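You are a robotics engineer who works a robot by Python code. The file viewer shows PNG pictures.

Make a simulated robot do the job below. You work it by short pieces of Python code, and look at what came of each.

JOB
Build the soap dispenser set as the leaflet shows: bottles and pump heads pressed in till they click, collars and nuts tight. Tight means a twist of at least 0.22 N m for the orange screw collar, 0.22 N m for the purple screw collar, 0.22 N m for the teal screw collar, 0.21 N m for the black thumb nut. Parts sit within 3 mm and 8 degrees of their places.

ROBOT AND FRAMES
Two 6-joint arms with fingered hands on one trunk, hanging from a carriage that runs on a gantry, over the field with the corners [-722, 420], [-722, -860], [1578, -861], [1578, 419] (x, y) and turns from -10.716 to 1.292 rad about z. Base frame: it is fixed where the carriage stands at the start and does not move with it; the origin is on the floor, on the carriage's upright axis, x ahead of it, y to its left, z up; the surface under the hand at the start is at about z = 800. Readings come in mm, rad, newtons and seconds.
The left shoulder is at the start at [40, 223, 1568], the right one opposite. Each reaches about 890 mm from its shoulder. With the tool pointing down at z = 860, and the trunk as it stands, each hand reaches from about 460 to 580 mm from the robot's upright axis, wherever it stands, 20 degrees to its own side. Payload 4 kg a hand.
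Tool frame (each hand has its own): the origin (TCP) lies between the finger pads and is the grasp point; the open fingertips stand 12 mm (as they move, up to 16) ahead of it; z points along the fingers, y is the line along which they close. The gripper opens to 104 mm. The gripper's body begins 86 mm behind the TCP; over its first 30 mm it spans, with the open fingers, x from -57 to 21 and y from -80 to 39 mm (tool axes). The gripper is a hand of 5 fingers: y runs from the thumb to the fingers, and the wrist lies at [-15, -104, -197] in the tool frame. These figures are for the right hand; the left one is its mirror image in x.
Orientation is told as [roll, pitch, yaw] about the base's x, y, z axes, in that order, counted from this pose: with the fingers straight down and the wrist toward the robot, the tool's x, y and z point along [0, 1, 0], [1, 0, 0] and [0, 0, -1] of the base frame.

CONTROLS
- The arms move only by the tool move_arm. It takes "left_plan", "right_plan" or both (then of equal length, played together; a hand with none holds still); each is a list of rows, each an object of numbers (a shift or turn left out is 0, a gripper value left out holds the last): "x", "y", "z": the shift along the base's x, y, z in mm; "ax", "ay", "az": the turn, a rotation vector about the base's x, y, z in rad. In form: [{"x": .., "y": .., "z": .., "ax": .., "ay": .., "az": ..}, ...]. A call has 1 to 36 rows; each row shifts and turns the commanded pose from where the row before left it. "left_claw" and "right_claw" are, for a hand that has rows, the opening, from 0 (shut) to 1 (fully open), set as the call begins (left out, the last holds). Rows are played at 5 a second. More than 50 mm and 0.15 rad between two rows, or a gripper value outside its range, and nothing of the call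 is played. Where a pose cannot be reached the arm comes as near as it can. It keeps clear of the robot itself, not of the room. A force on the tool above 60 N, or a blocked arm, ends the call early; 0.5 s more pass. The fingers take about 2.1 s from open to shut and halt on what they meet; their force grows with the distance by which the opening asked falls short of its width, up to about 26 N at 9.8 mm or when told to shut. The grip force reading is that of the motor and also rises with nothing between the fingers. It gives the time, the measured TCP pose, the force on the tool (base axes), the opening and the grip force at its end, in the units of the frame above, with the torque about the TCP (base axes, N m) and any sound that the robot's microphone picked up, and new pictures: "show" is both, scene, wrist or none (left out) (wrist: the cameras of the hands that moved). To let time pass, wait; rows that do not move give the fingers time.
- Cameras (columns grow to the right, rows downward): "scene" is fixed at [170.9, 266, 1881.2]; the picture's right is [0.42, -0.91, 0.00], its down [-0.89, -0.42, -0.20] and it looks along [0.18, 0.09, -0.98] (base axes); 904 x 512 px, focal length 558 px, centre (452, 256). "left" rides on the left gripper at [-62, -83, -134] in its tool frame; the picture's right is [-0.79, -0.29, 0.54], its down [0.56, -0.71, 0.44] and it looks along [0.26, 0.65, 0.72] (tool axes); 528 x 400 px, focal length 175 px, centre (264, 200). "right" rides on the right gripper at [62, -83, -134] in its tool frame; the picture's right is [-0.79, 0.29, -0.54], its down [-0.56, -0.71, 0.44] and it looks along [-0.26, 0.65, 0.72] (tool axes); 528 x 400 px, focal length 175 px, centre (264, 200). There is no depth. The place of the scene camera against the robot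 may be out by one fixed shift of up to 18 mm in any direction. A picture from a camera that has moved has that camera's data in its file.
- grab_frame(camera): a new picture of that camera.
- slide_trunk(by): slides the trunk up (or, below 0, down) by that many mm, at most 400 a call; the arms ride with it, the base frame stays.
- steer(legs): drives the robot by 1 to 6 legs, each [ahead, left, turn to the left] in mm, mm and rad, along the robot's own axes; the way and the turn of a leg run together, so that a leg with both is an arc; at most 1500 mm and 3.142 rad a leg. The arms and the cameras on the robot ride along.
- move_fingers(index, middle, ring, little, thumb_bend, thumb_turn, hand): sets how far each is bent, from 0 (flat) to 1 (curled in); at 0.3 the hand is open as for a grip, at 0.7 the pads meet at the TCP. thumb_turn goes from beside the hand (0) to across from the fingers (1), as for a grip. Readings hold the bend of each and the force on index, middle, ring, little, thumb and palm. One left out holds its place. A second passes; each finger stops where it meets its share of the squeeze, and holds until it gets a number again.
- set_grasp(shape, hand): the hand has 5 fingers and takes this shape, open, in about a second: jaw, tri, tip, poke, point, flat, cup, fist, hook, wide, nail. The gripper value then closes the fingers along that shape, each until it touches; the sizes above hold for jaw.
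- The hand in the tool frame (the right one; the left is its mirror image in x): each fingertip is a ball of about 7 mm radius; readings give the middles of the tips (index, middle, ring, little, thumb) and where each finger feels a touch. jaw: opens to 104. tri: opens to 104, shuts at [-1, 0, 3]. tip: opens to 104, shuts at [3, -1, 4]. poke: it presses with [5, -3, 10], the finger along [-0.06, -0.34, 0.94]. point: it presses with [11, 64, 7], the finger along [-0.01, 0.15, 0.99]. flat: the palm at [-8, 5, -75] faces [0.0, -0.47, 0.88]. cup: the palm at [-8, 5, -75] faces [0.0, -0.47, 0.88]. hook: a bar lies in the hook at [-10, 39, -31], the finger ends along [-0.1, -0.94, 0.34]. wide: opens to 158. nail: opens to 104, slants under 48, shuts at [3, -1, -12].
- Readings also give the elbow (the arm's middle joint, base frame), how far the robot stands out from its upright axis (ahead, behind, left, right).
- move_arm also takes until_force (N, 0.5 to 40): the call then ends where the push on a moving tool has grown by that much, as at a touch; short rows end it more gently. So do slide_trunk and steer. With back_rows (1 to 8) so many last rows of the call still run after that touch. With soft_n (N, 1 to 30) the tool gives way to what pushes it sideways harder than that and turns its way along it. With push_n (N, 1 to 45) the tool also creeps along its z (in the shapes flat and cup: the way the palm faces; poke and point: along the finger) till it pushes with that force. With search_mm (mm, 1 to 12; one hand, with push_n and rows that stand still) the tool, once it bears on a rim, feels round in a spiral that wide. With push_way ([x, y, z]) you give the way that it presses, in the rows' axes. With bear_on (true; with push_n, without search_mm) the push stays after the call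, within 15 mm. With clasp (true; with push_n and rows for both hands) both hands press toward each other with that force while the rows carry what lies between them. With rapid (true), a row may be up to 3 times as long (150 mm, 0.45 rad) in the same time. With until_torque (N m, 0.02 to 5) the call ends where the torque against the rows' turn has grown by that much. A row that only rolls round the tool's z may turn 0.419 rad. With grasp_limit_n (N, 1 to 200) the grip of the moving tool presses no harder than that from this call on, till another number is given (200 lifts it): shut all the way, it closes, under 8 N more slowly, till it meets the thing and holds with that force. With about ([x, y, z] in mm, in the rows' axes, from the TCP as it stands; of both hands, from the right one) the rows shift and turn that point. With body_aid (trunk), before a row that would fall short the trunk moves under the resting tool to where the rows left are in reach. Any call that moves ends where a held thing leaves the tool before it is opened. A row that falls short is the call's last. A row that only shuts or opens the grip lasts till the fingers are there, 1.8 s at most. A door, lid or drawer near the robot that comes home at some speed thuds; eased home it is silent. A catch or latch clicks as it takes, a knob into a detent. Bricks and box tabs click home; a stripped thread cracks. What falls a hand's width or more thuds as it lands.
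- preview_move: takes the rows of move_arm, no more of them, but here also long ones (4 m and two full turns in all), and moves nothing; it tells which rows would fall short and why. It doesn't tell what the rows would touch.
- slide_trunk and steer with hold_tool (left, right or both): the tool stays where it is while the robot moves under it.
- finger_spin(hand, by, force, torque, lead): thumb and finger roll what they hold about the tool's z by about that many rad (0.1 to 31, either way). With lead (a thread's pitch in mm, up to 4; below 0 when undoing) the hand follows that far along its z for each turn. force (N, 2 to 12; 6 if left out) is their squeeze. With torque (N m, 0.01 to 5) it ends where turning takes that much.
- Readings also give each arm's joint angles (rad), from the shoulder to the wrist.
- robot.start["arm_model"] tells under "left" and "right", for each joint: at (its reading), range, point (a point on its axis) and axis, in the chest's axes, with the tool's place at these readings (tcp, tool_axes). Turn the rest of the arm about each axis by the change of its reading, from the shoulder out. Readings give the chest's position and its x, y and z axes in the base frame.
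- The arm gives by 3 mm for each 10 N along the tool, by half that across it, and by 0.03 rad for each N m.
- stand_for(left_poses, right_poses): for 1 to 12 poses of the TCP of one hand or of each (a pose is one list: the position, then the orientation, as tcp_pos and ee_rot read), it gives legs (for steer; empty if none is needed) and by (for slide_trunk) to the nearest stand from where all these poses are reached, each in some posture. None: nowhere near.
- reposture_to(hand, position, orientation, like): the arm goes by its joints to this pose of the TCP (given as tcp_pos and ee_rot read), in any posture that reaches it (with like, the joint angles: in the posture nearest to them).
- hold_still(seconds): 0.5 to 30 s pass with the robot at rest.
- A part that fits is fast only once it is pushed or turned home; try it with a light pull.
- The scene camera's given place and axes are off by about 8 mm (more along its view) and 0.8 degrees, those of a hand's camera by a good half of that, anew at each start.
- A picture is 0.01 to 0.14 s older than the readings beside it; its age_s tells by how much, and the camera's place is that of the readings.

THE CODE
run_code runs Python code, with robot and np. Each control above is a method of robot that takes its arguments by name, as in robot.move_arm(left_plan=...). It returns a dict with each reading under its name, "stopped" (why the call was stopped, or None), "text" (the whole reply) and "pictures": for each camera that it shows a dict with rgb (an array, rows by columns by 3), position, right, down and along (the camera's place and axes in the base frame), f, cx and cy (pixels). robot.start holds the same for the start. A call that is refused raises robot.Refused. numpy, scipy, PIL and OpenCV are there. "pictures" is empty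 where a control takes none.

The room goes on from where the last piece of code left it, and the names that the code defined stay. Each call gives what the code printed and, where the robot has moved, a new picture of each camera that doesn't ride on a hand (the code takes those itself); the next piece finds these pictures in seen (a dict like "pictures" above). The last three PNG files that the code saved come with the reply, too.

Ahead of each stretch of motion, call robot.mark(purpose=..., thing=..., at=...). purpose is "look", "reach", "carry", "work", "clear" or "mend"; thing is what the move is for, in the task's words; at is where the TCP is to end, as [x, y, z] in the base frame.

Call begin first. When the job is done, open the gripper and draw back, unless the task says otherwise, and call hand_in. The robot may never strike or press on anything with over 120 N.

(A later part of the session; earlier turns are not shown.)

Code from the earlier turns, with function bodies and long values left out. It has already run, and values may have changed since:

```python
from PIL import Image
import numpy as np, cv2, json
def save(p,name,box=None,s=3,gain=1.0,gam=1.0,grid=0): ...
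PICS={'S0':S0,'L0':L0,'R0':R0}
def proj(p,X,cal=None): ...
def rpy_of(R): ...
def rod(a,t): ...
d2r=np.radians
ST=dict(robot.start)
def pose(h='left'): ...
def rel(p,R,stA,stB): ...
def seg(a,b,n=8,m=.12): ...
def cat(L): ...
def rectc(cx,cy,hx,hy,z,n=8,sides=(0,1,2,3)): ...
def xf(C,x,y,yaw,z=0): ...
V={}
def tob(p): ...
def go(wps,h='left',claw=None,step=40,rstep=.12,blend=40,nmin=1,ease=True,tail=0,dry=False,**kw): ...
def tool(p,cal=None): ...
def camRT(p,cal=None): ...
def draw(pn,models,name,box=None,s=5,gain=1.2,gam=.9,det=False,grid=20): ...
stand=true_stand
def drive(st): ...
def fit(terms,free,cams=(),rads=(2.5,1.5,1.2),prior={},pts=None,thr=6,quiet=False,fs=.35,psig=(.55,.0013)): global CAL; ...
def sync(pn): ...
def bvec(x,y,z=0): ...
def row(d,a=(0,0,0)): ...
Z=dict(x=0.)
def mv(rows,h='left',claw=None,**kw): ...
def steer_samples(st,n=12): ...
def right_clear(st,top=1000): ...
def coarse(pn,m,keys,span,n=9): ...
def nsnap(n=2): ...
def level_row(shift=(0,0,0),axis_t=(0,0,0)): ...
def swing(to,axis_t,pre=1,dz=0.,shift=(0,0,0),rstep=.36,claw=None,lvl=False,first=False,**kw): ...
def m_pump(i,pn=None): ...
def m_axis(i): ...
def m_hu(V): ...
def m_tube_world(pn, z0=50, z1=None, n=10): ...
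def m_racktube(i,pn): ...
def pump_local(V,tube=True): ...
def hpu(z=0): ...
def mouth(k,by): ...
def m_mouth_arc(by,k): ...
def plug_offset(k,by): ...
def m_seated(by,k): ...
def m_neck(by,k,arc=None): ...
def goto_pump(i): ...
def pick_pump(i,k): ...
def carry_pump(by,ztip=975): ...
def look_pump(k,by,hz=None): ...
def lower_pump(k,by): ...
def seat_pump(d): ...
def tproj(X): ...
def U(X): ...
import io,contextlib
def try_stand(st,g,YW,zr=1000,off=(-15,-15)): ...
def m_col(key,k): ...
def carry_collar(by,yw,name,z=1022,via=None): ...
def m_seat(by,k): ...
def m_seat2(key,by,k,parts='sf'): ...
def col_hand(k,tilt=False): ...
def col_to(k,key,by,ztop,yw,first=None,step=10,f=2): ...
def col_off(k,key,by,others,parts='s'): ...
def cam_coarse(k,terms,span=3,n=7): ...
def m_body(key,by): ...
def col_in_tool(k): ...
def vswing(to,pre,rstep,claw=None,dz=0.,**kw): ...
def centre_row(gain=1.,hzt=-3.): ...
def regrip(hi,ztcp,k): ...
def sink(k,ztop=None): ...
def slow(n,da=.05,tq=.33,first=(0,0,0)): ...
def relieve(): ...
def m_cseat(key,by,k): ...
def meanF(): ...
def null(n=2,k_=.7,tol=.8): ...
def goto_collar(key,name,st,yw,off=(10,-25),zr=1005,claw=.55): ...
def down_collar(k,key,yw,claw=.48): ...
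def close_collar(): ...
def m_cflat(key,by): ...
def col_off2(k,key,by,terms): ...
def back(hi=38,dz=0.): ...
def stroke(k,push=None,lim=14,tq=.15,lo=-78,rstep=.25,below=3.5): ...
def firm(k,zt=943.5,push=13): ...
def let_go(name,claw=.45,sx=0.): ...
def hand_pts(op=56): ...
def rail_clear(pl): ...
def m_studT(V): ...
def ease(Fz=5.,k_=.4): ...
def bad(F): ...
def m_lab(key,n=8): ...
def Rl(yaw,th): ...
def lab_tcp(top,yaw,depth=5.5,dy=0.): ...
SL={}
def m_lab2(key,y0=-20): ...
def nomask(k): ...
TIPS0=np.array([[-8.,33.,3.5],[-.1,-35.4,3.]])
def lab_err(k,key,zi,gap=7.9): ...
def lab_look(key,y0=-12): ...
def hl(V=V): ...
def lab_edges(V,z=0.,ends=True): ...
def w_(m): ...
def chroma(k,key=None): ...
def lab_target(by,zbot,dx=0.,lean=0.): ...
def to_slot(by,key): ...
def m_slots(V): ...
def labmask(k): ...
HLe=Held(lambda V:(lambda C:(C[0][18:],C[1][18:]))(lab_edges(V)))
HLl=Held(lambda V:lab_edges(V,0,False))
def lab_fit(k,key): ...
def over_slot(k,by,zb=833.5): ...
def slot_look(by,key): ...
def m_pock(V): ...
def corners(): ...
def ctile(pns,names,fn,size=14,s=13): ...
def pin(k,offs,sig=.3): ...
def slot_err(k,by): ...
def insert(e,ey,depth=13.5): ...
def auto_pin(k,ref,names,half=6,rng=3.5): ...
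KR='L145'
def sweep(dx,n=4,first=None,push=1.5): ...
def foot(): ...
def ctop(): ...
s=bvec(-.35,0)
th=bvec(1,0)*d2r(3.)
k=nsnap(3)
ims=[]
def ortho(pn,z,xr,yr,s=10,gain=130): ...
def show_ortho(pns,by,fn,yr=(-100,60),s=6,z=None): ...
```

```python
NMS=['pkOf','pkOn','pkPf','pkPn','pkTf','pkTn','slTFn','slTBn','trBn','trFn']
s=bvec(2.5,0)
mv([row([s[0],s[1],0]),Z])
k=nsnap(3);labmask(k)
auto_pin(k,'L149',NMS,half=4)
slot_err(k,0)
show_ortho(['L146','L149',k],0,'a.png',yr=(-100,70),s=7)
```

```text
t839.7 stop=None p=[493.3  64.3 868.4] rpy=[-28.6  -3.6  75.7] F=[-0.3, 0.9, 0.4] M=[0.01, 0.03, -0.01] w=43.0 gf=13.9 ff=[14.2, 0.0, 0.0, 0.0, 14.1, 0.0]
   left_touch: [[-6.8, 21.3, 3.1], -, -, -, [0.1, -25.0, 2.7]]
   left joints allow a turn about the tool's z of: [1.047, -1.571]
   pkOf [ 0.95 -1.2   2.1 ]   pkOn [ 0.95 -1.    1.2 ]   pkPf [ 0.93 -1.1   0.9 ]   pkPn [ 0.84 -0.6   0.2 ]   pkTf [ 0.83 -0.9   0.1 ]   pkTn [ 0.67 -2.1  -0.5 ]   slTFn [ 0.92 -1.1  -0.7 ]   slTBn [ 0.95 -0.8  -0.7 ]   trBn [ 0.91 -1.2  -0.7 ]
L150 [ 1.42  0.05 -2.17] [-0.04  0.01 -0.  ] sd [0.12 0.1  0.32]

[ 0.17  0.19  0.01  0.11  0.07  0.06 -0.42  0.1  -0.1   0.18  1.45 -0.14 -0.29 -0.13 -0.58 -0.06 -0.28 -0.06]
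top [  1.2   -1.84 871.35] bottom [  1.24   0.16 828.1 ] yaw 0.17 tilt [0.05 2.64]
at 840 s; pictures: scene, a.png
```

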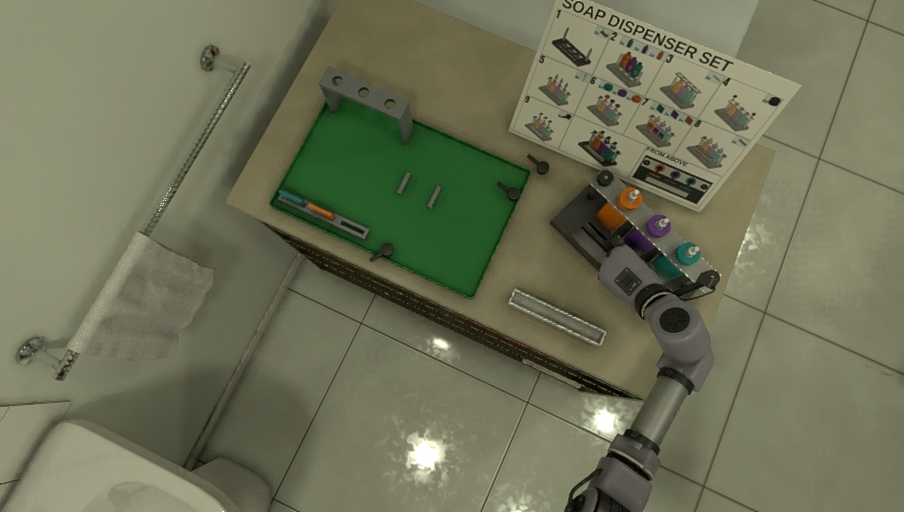

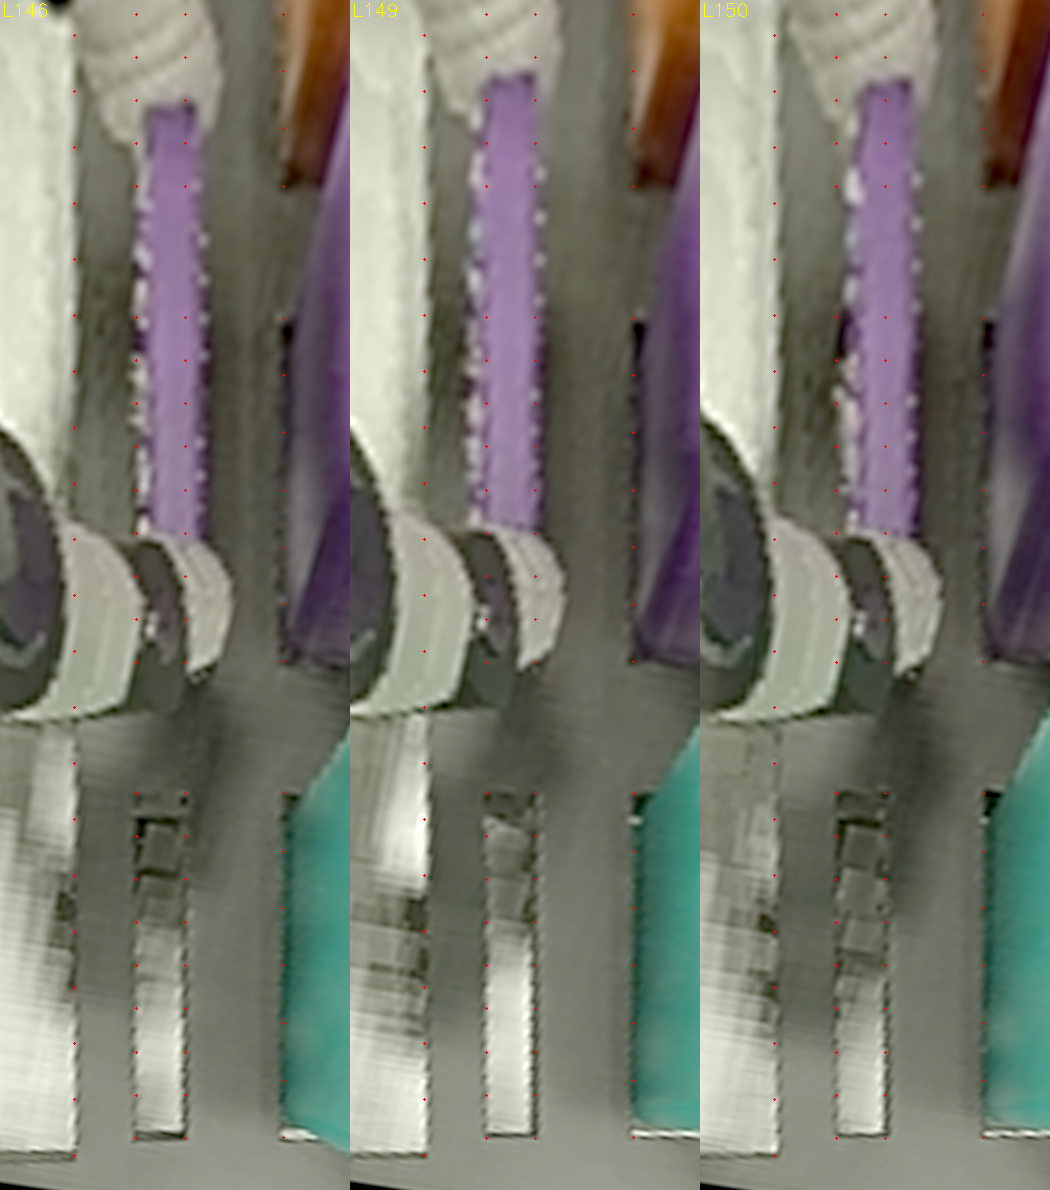

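```python
robot.mark(purpose='carry',thing='purple label card',at=(pose()[0]+[0,0,-14]).tolist())
z0=ctop()[2]
mv([row([0,0,-1.5])]*4+[row([0,0,-2.5])]*3+[Z],until_force=2)
print(z0,ctop())
k=nsnap(3);labmask(k)
auto_pin(k,'L146',NMS,half=4)
slot_err(k,0)
show_ortho(['L146','L150',k],0,'a.png',yr=(-100,70),s=7)
```

```text
t841.4 stop=stopped in row 6 (left hand): the force on the tool changed by as much as was asked; the commanded pose now lies on the row's line, as far along as the tool got p=[492.5  63.5 863.3] rpy=[-28.6  -3.6  75.7] F=[0.1, -0.1, -0.3] M=[-0.02, 0.01, 0.03] w=43.0 gf=14.0 ff=[14.0, 0.0, 0.0, 0.0, 14.4, 0.1]
   left_touch: [[-7.1, 22.1, 2.7], -, -, -, [0.3, -25.4, 3.2]]
   left joints allow a turn about the tool's z of: [1.047, -1.571]
   stopped in row 6 (left hand): the force on the tool changed by as much as was asked; the commanded pose now lies on the row's line, as far along as the tool got
872.5506293032366 [498.02  61.11 867.45]
   pkOf [ 0.98 -0.9   1.5 ]   pkOn [ 0.96 -0.9   1.2 ]   pkPf [ 0.86 -1.1   1.4 ]   pkPn [ 0.72 -0.8   0.6 ]   pkTf [ 0.91 -0.9   0.3 ]   pkTn [ 0.53 -0.8  -0.5 ]   slTFn [ 0.8 -1.4 -0.7]   slTBn [ 0.83 -1.1  -0.7 ]   trBn [ 0.82 -1.3  -0.6 ]
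L151 [ 1.37  0.01 -2.57] [ 0.02 -0.01  0.  ] sd [0.12 0.09 0.31]

[-0.1  -0.24 -0.05 -0.09  0.2   0.19 -0.06  0.25  0.04  0.23  0.18 -0.24 -0.09 -0.17 -0.08  0.13]
top [  0.51  -1.83 864.84] bottom [  0.55   0.24 821.59] yaw 0.19 tilt [0.05 2.75]
at 841 s; pictures: scene, a.png
```

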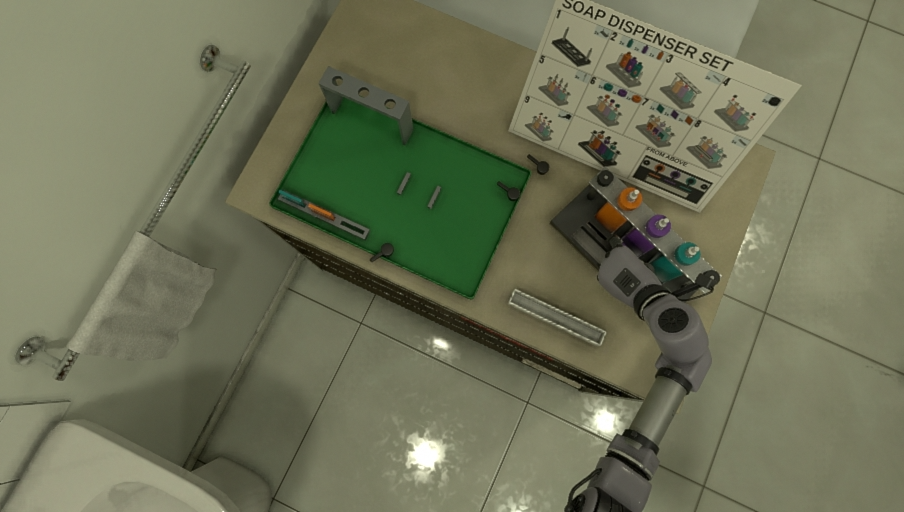

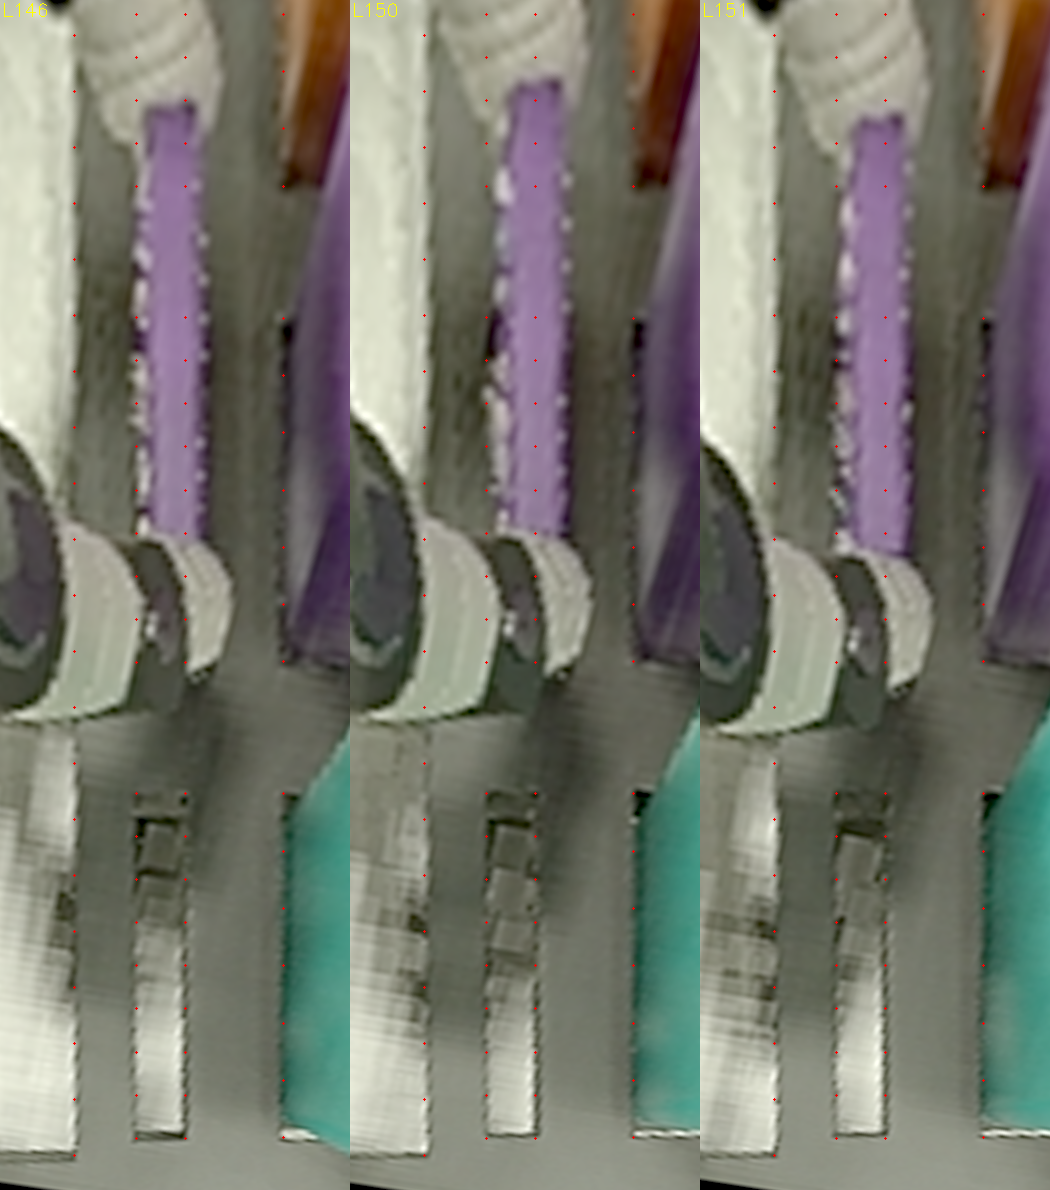

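```python
th=bvec(1,0)*d2r(-2.7/3)
mv([row([0,0,0],th)]*3+[Z]*2,about=foot().tolist(),push_n=2.5,push_way=[0,0,-1])
print(ctop())
k=nsnap(3);labmask(k)
auto_pin(k,'L146',NMS,half=4)
slot_err(k,0)
show_ortho(['L146','L151',k],0,'a.png',yr=(-100,70),s=7)
```

```text
t842.6 stop=None p=[493.5  64.  859. ] rpy=[-28.2  -1.2  75.8] F=[-0.8, -0.7, -0.5] M=[0.01, 0.04, -0.02] w=43.0 gf=14.1 ff=[14.0, 0.1, 0.0, 0.0, 14.3, 0.0]
   left_mean force: [-0.27, -0.05, 0.04]
   left_touch: [[-6.5, 22.2, 3.2], -, -, -, [0.0, -25.5, 3.2]]
   right_mean force: [-0.19, -0.23, 0.1]
   left joints allow a turn about the tool's z of: [1.047, -1.571]
[499.1   61.78 863.14]
   pkOf [ 0.94 -1.2   1.7 ]   pkOn [ 0.87 -1.    0.4 ]   pkPf [ 0.88 -1.2  -0.  ]   pkPn [ 0.76 -1.1  -0.3 ]   pkTf [ 0.77 -1.   -0.8 ]   pkTn [ 0.92 -1.1  -1.2 ]   slTFn [ 0.87 -1.1  -1.4 ]   slTBn [ 0.93 -1.2  -1.3 ]   trBn [ 0.93 -1.3  -1.3 ]
L152 [ 1.65  0.59 -2.16] [-0.02  0.01 -0.03] sd [0.12 0.09 0.3 ]

[ 0.17  0.31 -0.05  0.01  0.08 -0.14  0.11  0.14 -0.07 -0.14  0.18  0.11 -0.25 -0.18  0.04 -0.05 -0.06  0.07]
top [  0.91  -0.68 861.73] bottom [  0.76  -0.48 818.43] yaw 0.22 tilt [-0.2   0.26]
at 843 s; pictures: scene, a.png
```

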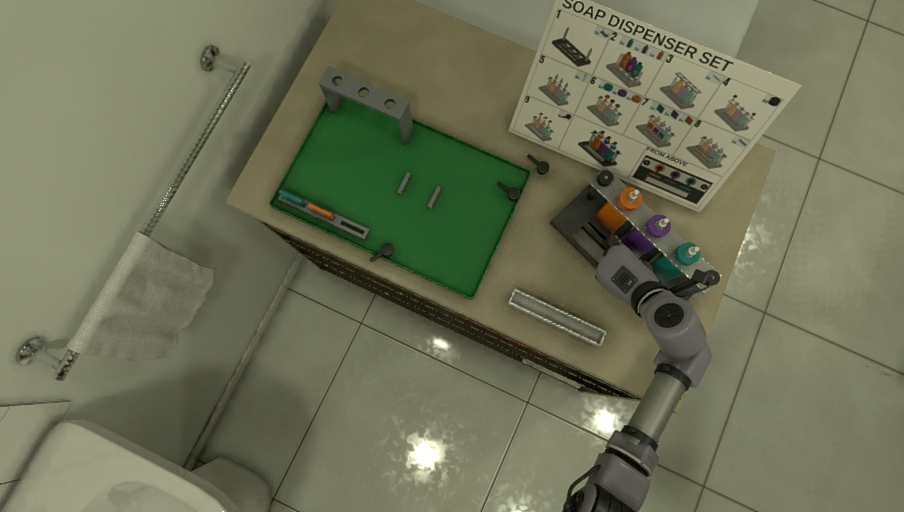

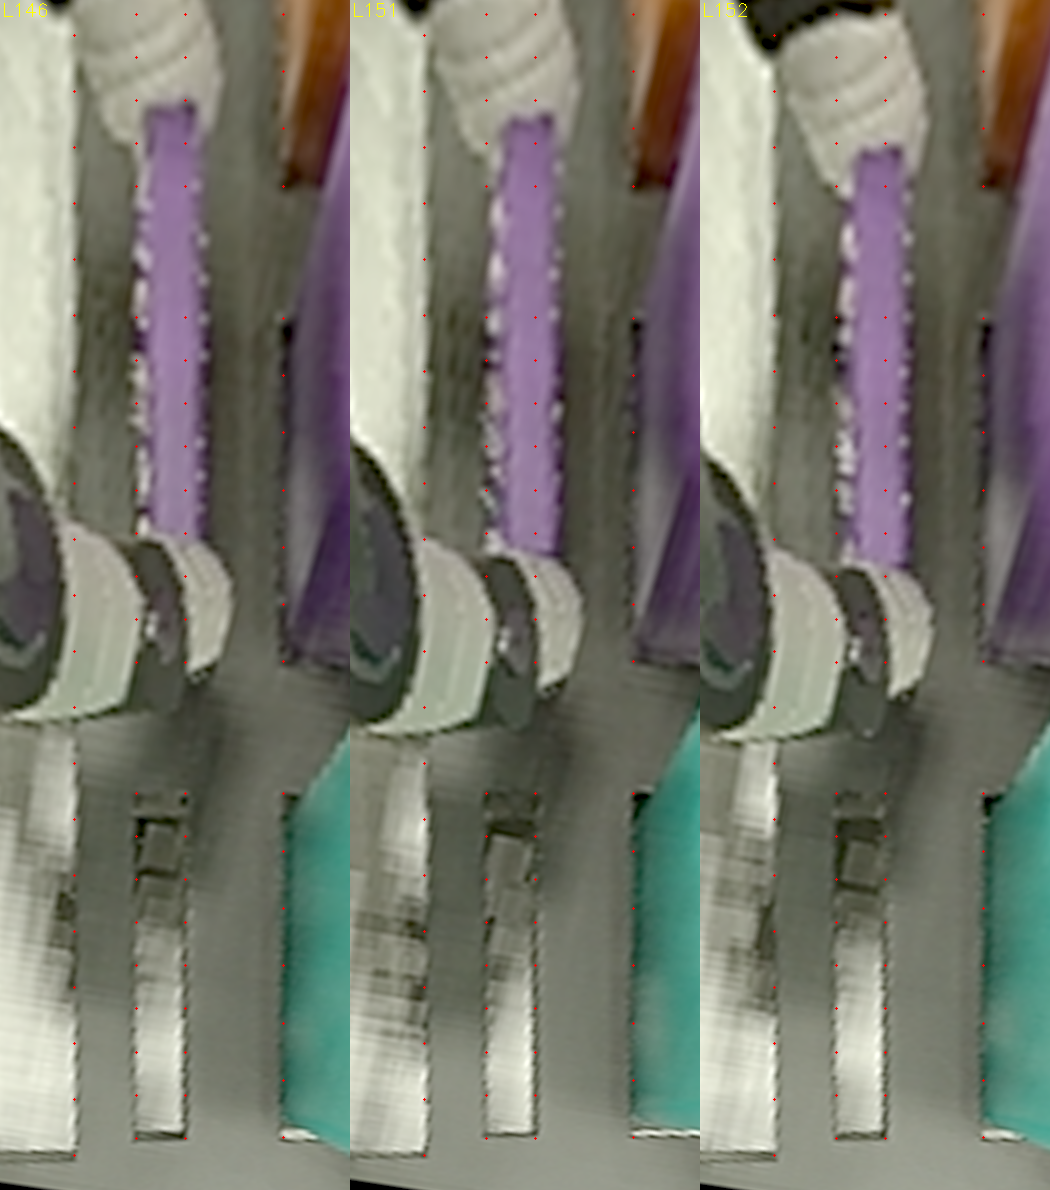

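```python
s=bvec(-.4,.2)
mv([row([s[0],s[1],-2])]+[row([0,0,-2])]*6+[Z],until_force=3)
print(ctop())
k=nsnap(3);labmask(k)
auto_pin(k,'L152',NMS,half=4)
slot_err(k,0)
save(PICS[k],'a.png',s=2.5)
```

```text
t844.5 stop=stopped in row 7 (left hand): the force on the tool changed by as much as was asked; the commanded pose now lies on the row's line, as far along as the tool got p=[493.4  64.9 849. ] rpy=[-28.2  -1.2  75.8] F=[0.4, -0.3, 1.3] M=[-0.02, 0.01, 0.0] w=43.1 gf=14.1 ff=[13.9, 0.0, 0.0, 0.1, 13.9, 0.0]
   left_touch: [[-7.8, 21.7, 2.9], -, -, -, [-0.6, -24.8, 3.1]]
   left joints allow a turn about the tool's z of: [1.047, -1.571]
   stopped in row 7 (left hand): the force on the tool changed by as much as was asked; the commanded pose now lies on the row's line, as far along as the tool got
[499.    62.68 853.14]
   pkOf [ 0.95 -0.8   1.1 ]   pkOn [ 0.8 -0.6  0.8]   pkPf [ 0.93 -0.8   0.9 ]   pkPn [ 0.76 -0.7   0.2 ]   pkTf [ 0.93 -0.9  -0.1 ]   pkTn [ 0.94 -0.8  -0.6 ]   slTFn [ 0.94 -1.   -0.4 ]   slTBn [ 0.95 -1.   -0.5 ]   trBn [ 0.95 -1.2  -0.5 ]
L153 [ 1.07 -0.03 -1.61] [0.   0.   0.03] sd [0.11 0.08 0.28]

[ 0.02 -0.09 -0.13  0.02  0.09  0.2  -0.09  0.07  0.08 -0.12 -0.11 -0.2  -0.01  0.2   0.04 -0.03  0.12 -0.  ]
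top [  0.33  -0.63 851.88] bottom [  0.18  -0.46 808.58] yaw 0.25 tilt [-0.2   0.23]
at 845 s; pictures: scene, a.png
```

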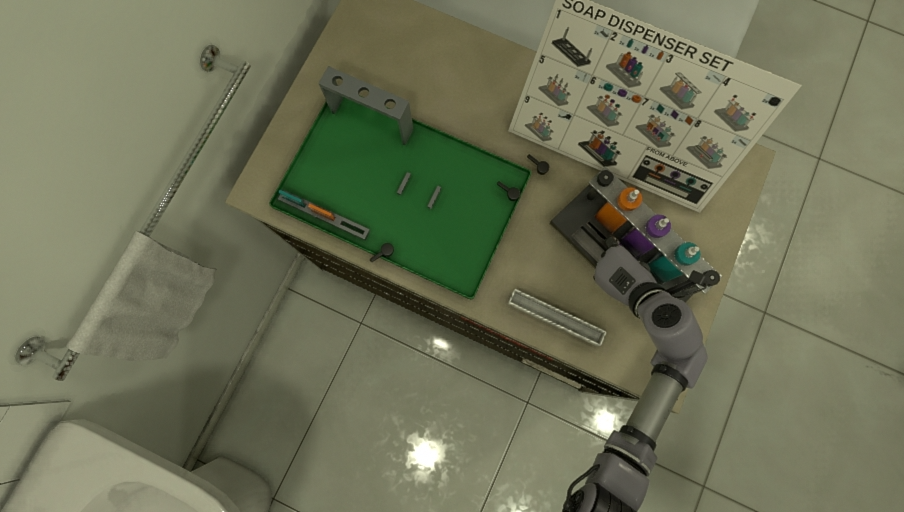

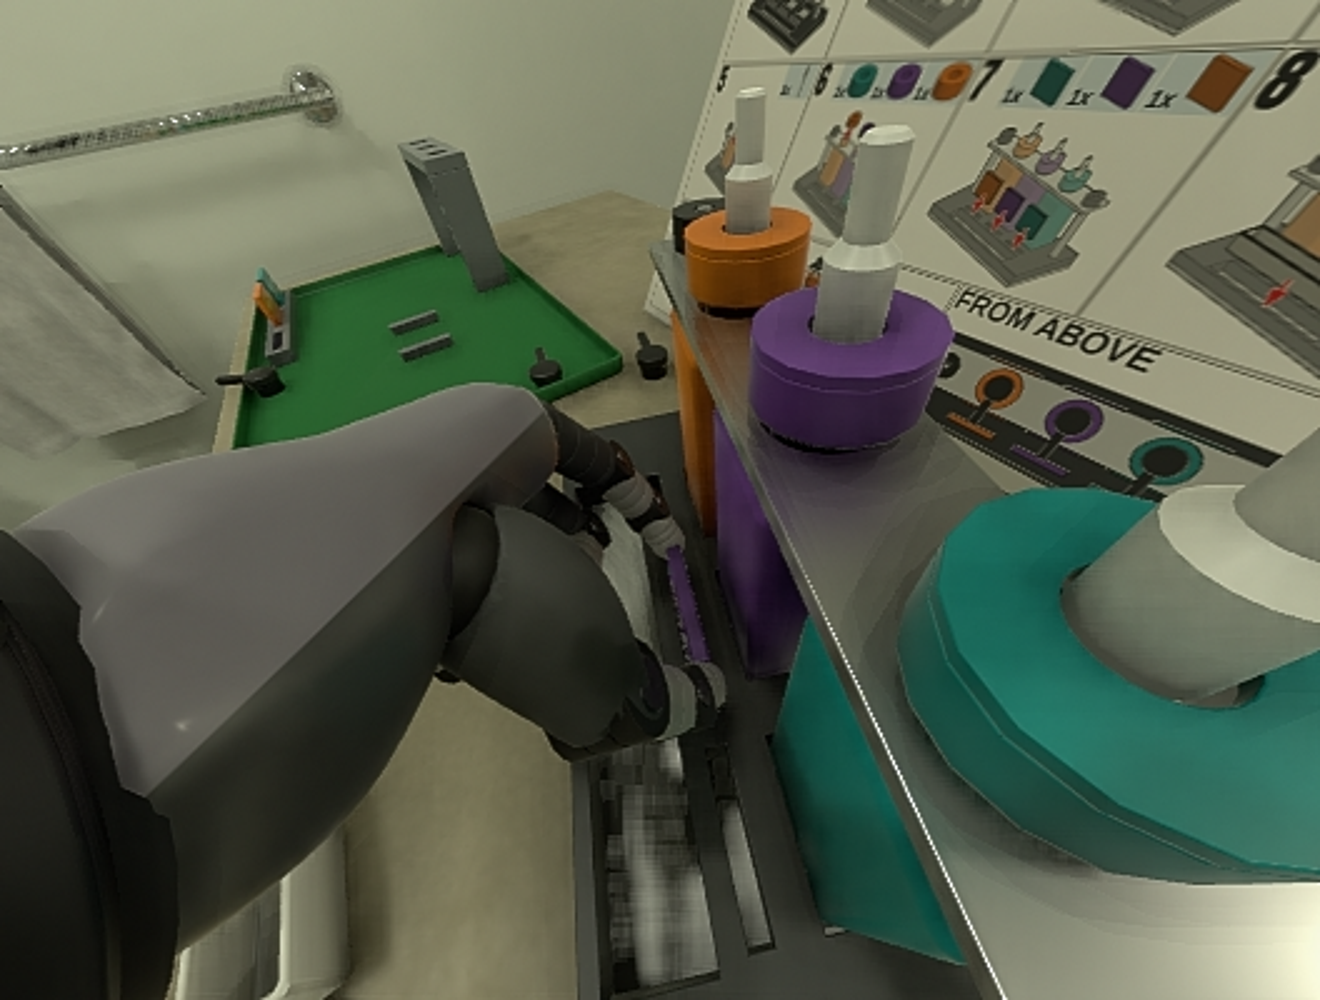

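```python
p0,R0_=pose()
robot.mark(purpose='clear',thing='purple label card',at=(p0+bvec(-45,0)+[0,0,48]).tolist())
mv([Z,Z],claw=.51)
go([(p0+[0,0,16]+bvec(-2,0),None),(p0+bvec(-45,0)+[0,0,48],None)],step=18,blend=8)
k=nsnap(3);save(PICS[k],'a.png',s=2.5)
print(SL, V['lOx'],V['lOy'],V['lTx'],V['lTy'])
```

```text
t846.2 stop=None p=[493.3  64.7 848.6] rpy=[-28.2  -1.2  75.8] F=[-0.2, -0.6, 1.0] M=[0.03, -0.03, 0.03] w=52.9 gf=0.1 ff=[0.0, 0.0, 0.1, 0.0, 0.0, 0.0]
   left_mean force: [0.0, -0.02, 0.51]
   right_mean force: [0.07, -0.01, 0.21]
   left joints allow a turn about the tool's z of: [1.047, -1.571]
t847.7 stop=None p=[450.2  81.8 898.8] rpy=[-28.1  -1.3  75.6] F=[-0.5, 0.0, -1.0] M=[0.02, -0.04, -0.02] w=52.9 gf=0.0 ff=[0.0, 0.0, 0.0, 0.0, 0.1, 0.0]
   left joints allow a turn about the tool's z of: [4.363, -1.396]
{'lP': ((np.float64(-97.60260274935138), np.float64(73.70549391749108), np.float64(0.17453292519943295), 1390.9), (np.float64(-116.16160082900137), np.float64(-228.989000631316), np.float64(-0.20096504751248187), 1390.9)), 'lO': ((np.float64(-97.8554813072875), np.float64(138.75710850930483), np.float64(0.17453292519943295), 1390.9), (np.float64(-91.22356295710563), np.float64(-165.72689295934626), np.float64(-0.20096504751248187), 1390.9)), 'lT': ((np.float64(-97.86373215587696), np.float64(203.35555486963136), np.float64(0.17453292519943295), 1390.9), (np.float64(-141.09963870089712), np.float64(-292.2511083032858), np.float64(-0.20096504751248187), 1390.9))} 328.7642620307827 629.1763918807336 328.7560111821932 693.7748382410601
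at 848 s; pictures: scene, a.png
```

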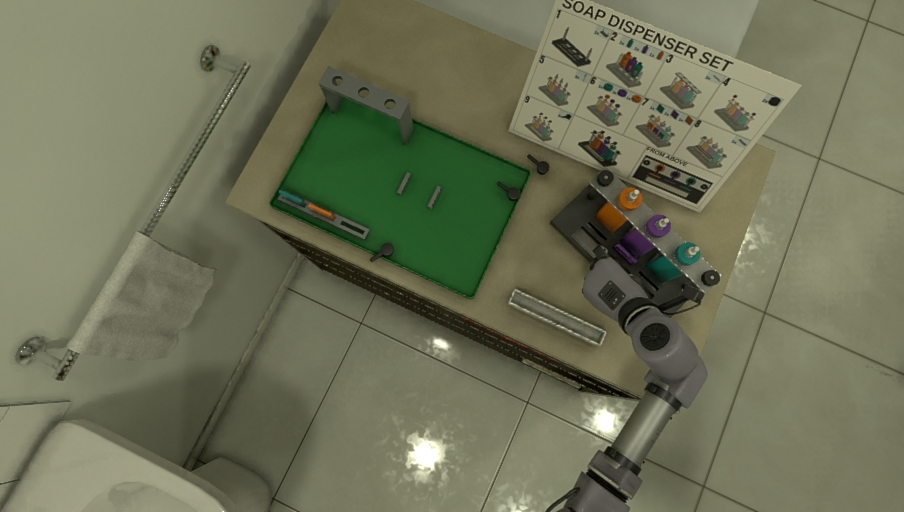

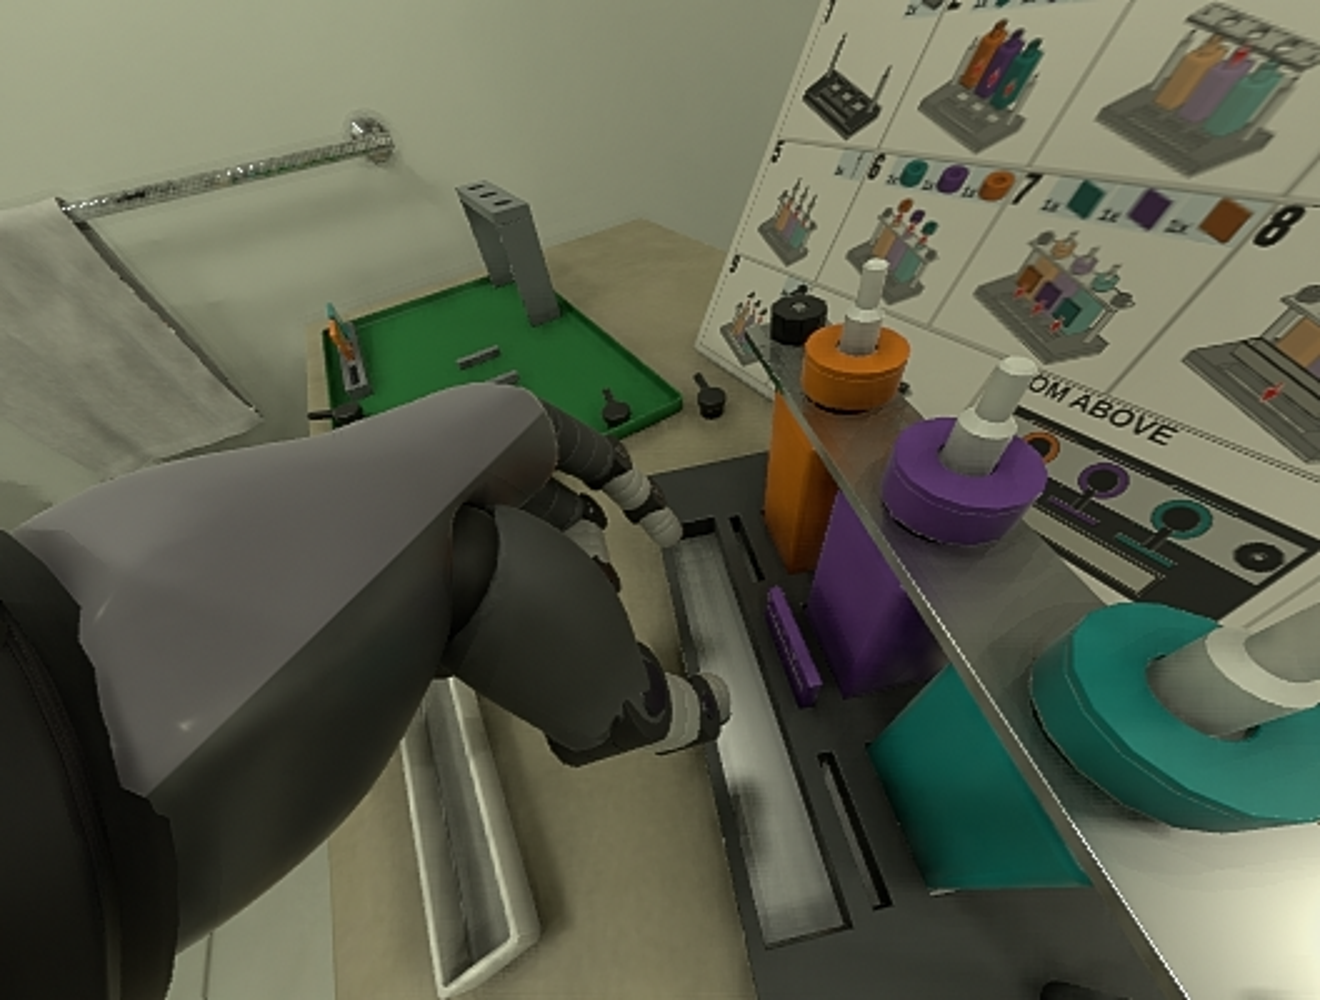

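```python
nomask(k)
fit([(k,m_slots)],[],(k,),rads=(2,1.3),thr=4)
def m_card(by,zt=852.):
    def f(V):
        t,w=V['lt'],V['lw'];x=V['sx']
        return xf(cat([rectc(x,by,t,w,zt,8,(0,2)),rectc(x,by,t,w,zt,2,(1,3)),seg((x-t,by-w,825.4),(x-t,by-w,zt),5,0),seg((x+t,by-w,825.4),(x+t,by-w,zt),5,0)]),V['bx'],V['by'],V['bw'])
    return f
draw(k,[m_slots,m_card(0)],'a.png',(280,200,380,380),s=6,gain=1.8,gam=.7)
key='lO';st=SL[key][0]
p0,R0_=pose();way=[rel(p0,R0_,stand(),s)[0] for s in steer_samples(st)];print([tob(w)[:2].round().tolist() for w in way]);print(way[-1])
right_clear(st,990)
top=[V[key+'x'],V[key+'y'],V['lz']];print(lab_tcp(top,90,dy=-1.5)[0], np.degrees(rpy_of(lab_tcp(top,90)[1])), np.degrees(rpy_of(rel(p0,R0_,stand(),st)[1])))
```

```text
L154 [ 0.51 -0.56 -0.11] [-0.03 -0.    0.01] sd [0.21 0.26 0.38]
L154:61:0.14
a.png box [280, 200, 380, 380] s 6
[[-95.0, -1.0], [-116.0, 44.0], [-139.0, 88.0], [-163.0, 132.0], [-189.0, 174.0], [-216.0, 216.0], [-244.0, 257.0], [-274.0, 297.0], [-305.0, 336.0], [-337.0, 374.0], [-371.0, 410.0], [-405.0, 446.0]]
[324.93 611.27 898.8 ]
right hand: to assembly 117, to leaflet 315, end [ 401. -189.  996.] lowest 960.0
[323.35 627.85 845.16] [-28.26  -0.51  96.53] [-28.07  -1.26  96.27]
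at 848 s; pictures: a.png
```

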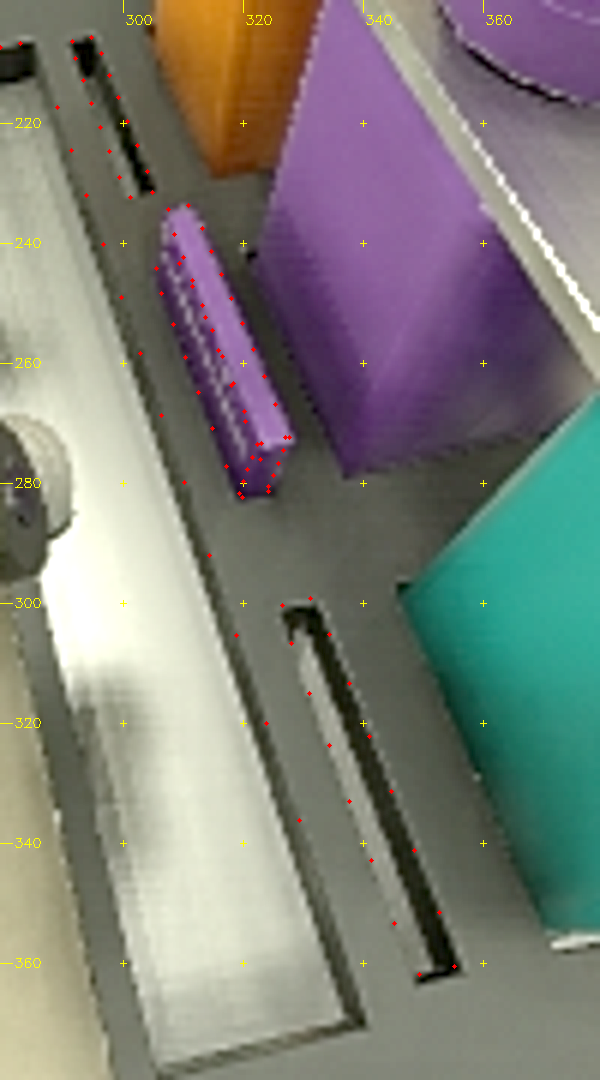

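```python
g,Rg=lab_tcp(top,90,dy=-1.5)
robot.mark(purpose='reach',thing='orange label card',at=g.tolist())
drive(st)
k=nsnap(3);nomask(k)
draw(k,[m_lab2('lO',-20),m_lab2('lT',-20)],'a.png',(200,130,340,330),s=5,gain=1.3)
```

```text
t850.3 stop=None p=[324.9 621.8 900.1] rpy=[-28.1  -1.2  96.3] F=[0.0, 0.8, 0.1] M=[-0.04, 0.03, -0.04] w=52.9 gf=0.2 ff=[0.0, 0.0, 0.1, 0.1, 0.0, 0.0]
   stand [ -98.5   149.7     0.17 1390.6 ] wanted [ -97.86  138.76    0.17 1390.9 ]
a.png box [200, 130, 340, 330] s 5
at 850 s; pictures: scene, a.png
```

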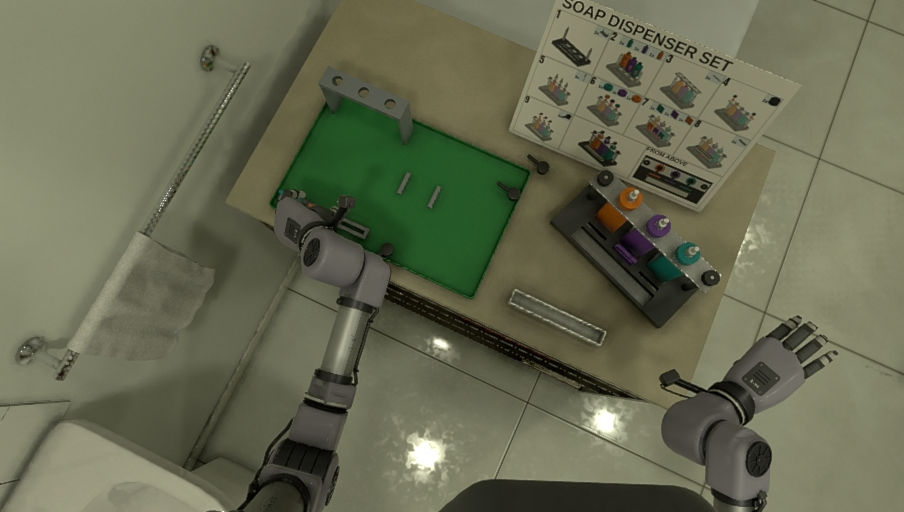

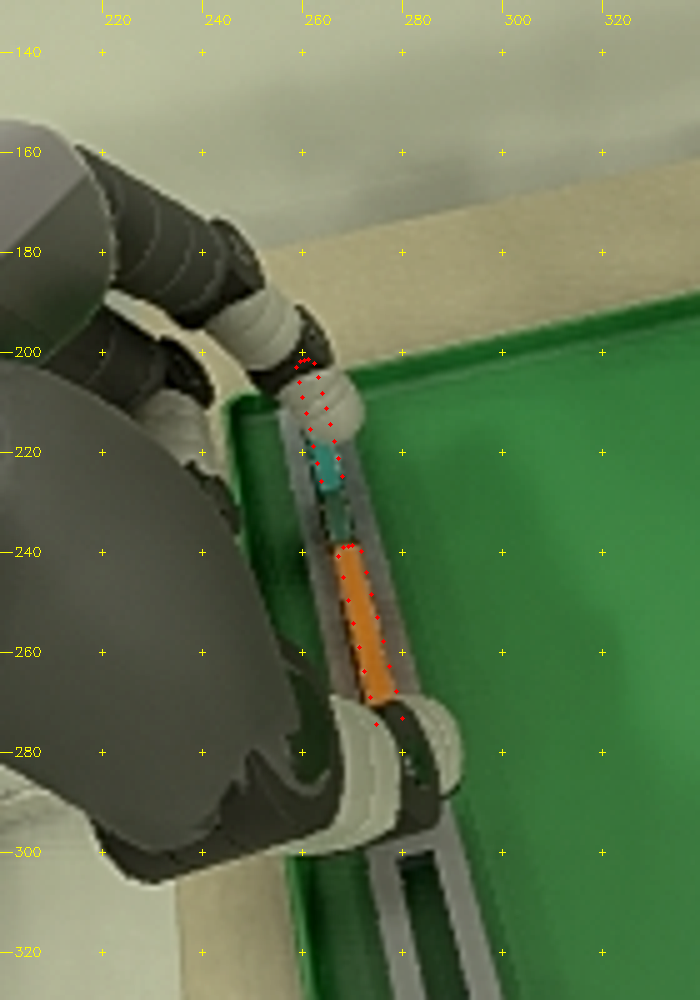

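```python
print(TIPS0,PICS[k]['tips'], (PICS[k]['tips']-PICS[k]['tcp'])@PICS[k]['Rt'] if np.abs(PICS[k]['tips']).max()>200 else '')
with contextlib.redirect_stdout(io.StringIO()): coarse(k,m_lab2(key,-12),[key+'x',key+'y'],[2,2],n=9)
fit([(k,m_lab2(key,-12))],[key+'x',key+'y'],rads=(1.3,1.2),thr=5,prior={key+'x':2,key+'y':1.5})
d=lab_err(k,key,858)
sync(k);p0,_=pose()
go([(p0+[d[0],d[1],d[2]*.55],Rg),(p0+d,None)],step=16,blend=6,tail=1)
k=lab_look(key);d=lab_err(k,key,846)
draw(k,[m_lab2('lO',-20),m_lab2('lT',-20)],'a.png',(220,170,320,320),s=6,gain=1.3)
```

```text
[[ -8.   33.    3.5]
 [ -0.1 -35.4   3. ]] [[ -8.   32.    3.3]
 [  9.6  -4.5 -47. ]
 [ 26.2  -7.6 -55.6]
 [ 42.1  -9.9 -61.6]
 [  0.5 -34.5   2.3]] 
lOx=328.05(0.18), lOy=629.83(0.40)
L155:19:0.10
index [330.3  655.34 901.14] thumb [330.65 586.65 896.5 ] d [ -2.42   6.17 -43.14]
t852.2 stop=None p=[321.7 627.1 855.4] rpy=[-28.4  -0.7  96.2] F=[-0.7, 0.7, 0.0] M=[0.0, 0.0, 0.0] w=52.9 gf=0.1 ff=[0.0, 0.0, 0.0, 0.0, 0.0, 0.0]
   left joints allow a turn about the tool's z of: [1.222, -1.571]
lOx=327.37(0.22), lOy=629.32(0.36)
L156:14:0.25
index [326.82 661.3  856.9 ] thumb [327.1  592.57 852.78] d [  0.41  -0.3  -10.9 ]
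a.png box [220, 170, 320, 320] s 6
at 852 s; pictures: scene, a.png
```

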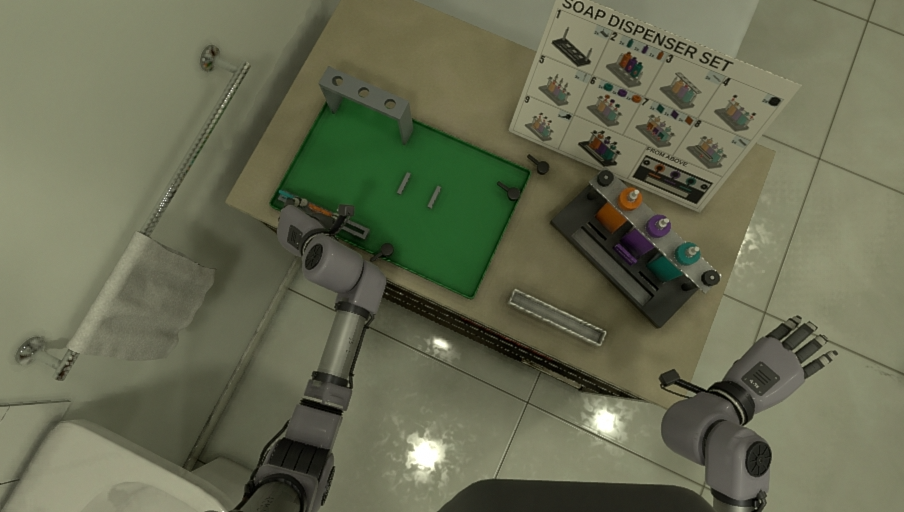

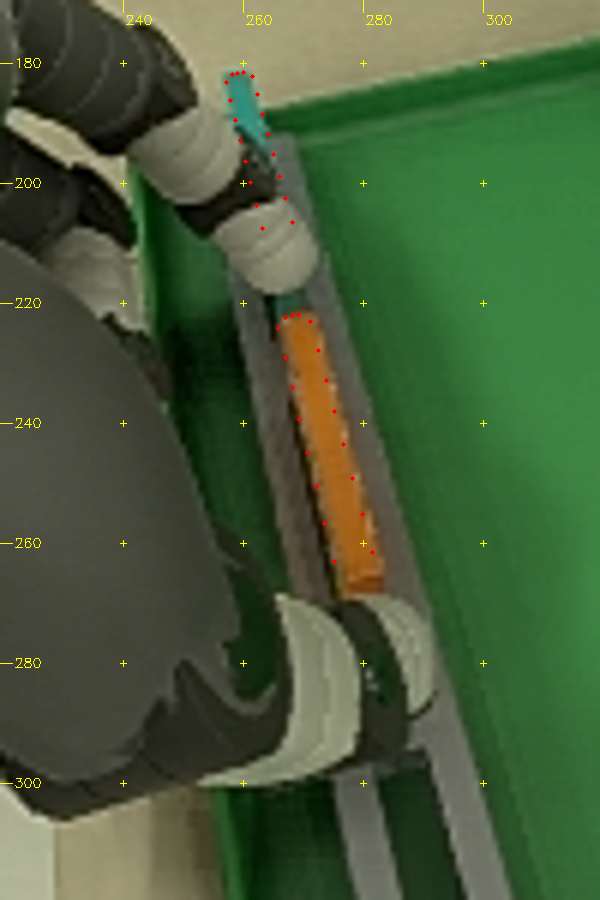

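```python
mv([row([d[0],d[1]+.8,-3]),row([0,0,-4]),row([0,0,d[2]+7]),Z],until_force=3)
k=lab_look(key);d=lab_err(k,key,846)
print(ST['left_finger forces'])
```

```text
t853.4 stop=None p=[322.7 628.2 844.1] rpy=[-28.4  -0.7  96.4] F=[0.1, 0.7, -0.4] M=[0.0, 0.02, 0.0] w=52.9 gf=0.1 ff=[0.0, 0.1, 0.0, 0.1, 0.1, 0.1]
   left joints allow a turn about the tool's z of: [1.222, -1.571]
lOx=327.46(0.18), lOy=629.51(0.37)
L157:17:0.27
index [327.72 661.07 845.76] thumb [328.13 592.34 841.62] d [-0.47  0.13  0.24]
[0.0, 0.1, 0.0, 0.1, 0.1, 0.1]
at 853 s; pictures: scene
```

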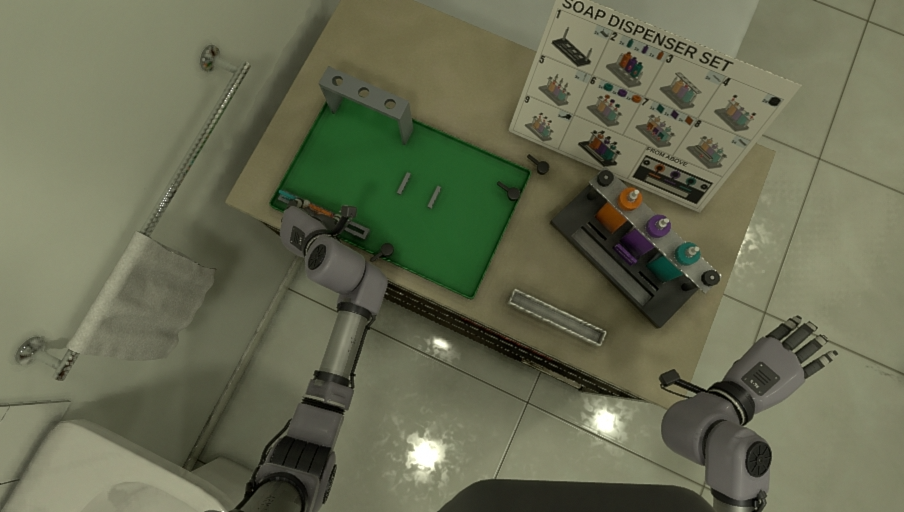

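```python
mv([row([-.3,1.5,0]),Z,Z,Z],claw=0,grasp_limit_n=14)
print(ST['left_touch'])
if min(ST['left_finger forces'][0],ST['left_finger forces'][4])>8:
    k0=nsnap(2)
    robot.mark(purpose='carry',thing='orange label card',at=lab_target(68,808.6)[0].tolist())
    mv([row([0,0,4]),row([0,0,6]),row([0,0,8]),row([0,0,10]),row([0,0,12]),row([0,0,8]),row([0,0,4])],until_force=6)
    k=nsnap(3)
    V.update(hx=0.,hy=.1,hz=5.5,hrx=0.,hry=0.,hrz=0.)
    lab_fit(k,key)
    draw(k,[HLl,HLe],'a.png',(240,195,310,295),s=9,gain=1.3)
```

```text
t854.7 stop=None p=[323.4 629.8 845.3] rpy=[-28.3  -0.7  96.4] F=[-0.1, -0.4, 0.4] M=[-0.05, 0.0, -0.01] w=41.7 gf=13.6 ff=[12.8, 0.1, 0.1, 0.0, 13.0, 0.0]
   left_mean force: [-0.13, -0.16, 0.59]
   left_touch: [[-6.8, 22.5, 4.2], -, -, -, [0.9, -24.4, 3.3]]
   right_mean force: [-0.18, -0.29, -0.14]
   left joints allow a turn about the tool's z of: [1.047, -1.571]
[[-6.8, 22.5, 4.2], None, None, None, [0.9, -24.4, 3.3]]
t857.2 stop=None p=[322.2 629.4 897.5] rpy=[-28.3  -0.7  96.4] F=[-0.2, 0.4, -0.5] M=[0.0, -0.01, -0.01] w=41.4 gf=13.3 ff=[13.4, 0.1, 0.0, 0.1, 13.5, 0.1]
   left_touch: [[-6.9, 22.5, 4.3], -, -, -, [-0.2, -24.7, 2.5]]
   left joints allow a turn about the tool's z of: [4.363, -1.396]
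hx=0.36(0.12), hrz=0.12(0.52)
L159:18:0.13
hy=-0.01(0.22)
L159:6:0.06
a.png box [240, 195, 310, 295] s 9
at 857 s; pictures: scene, a.png
```

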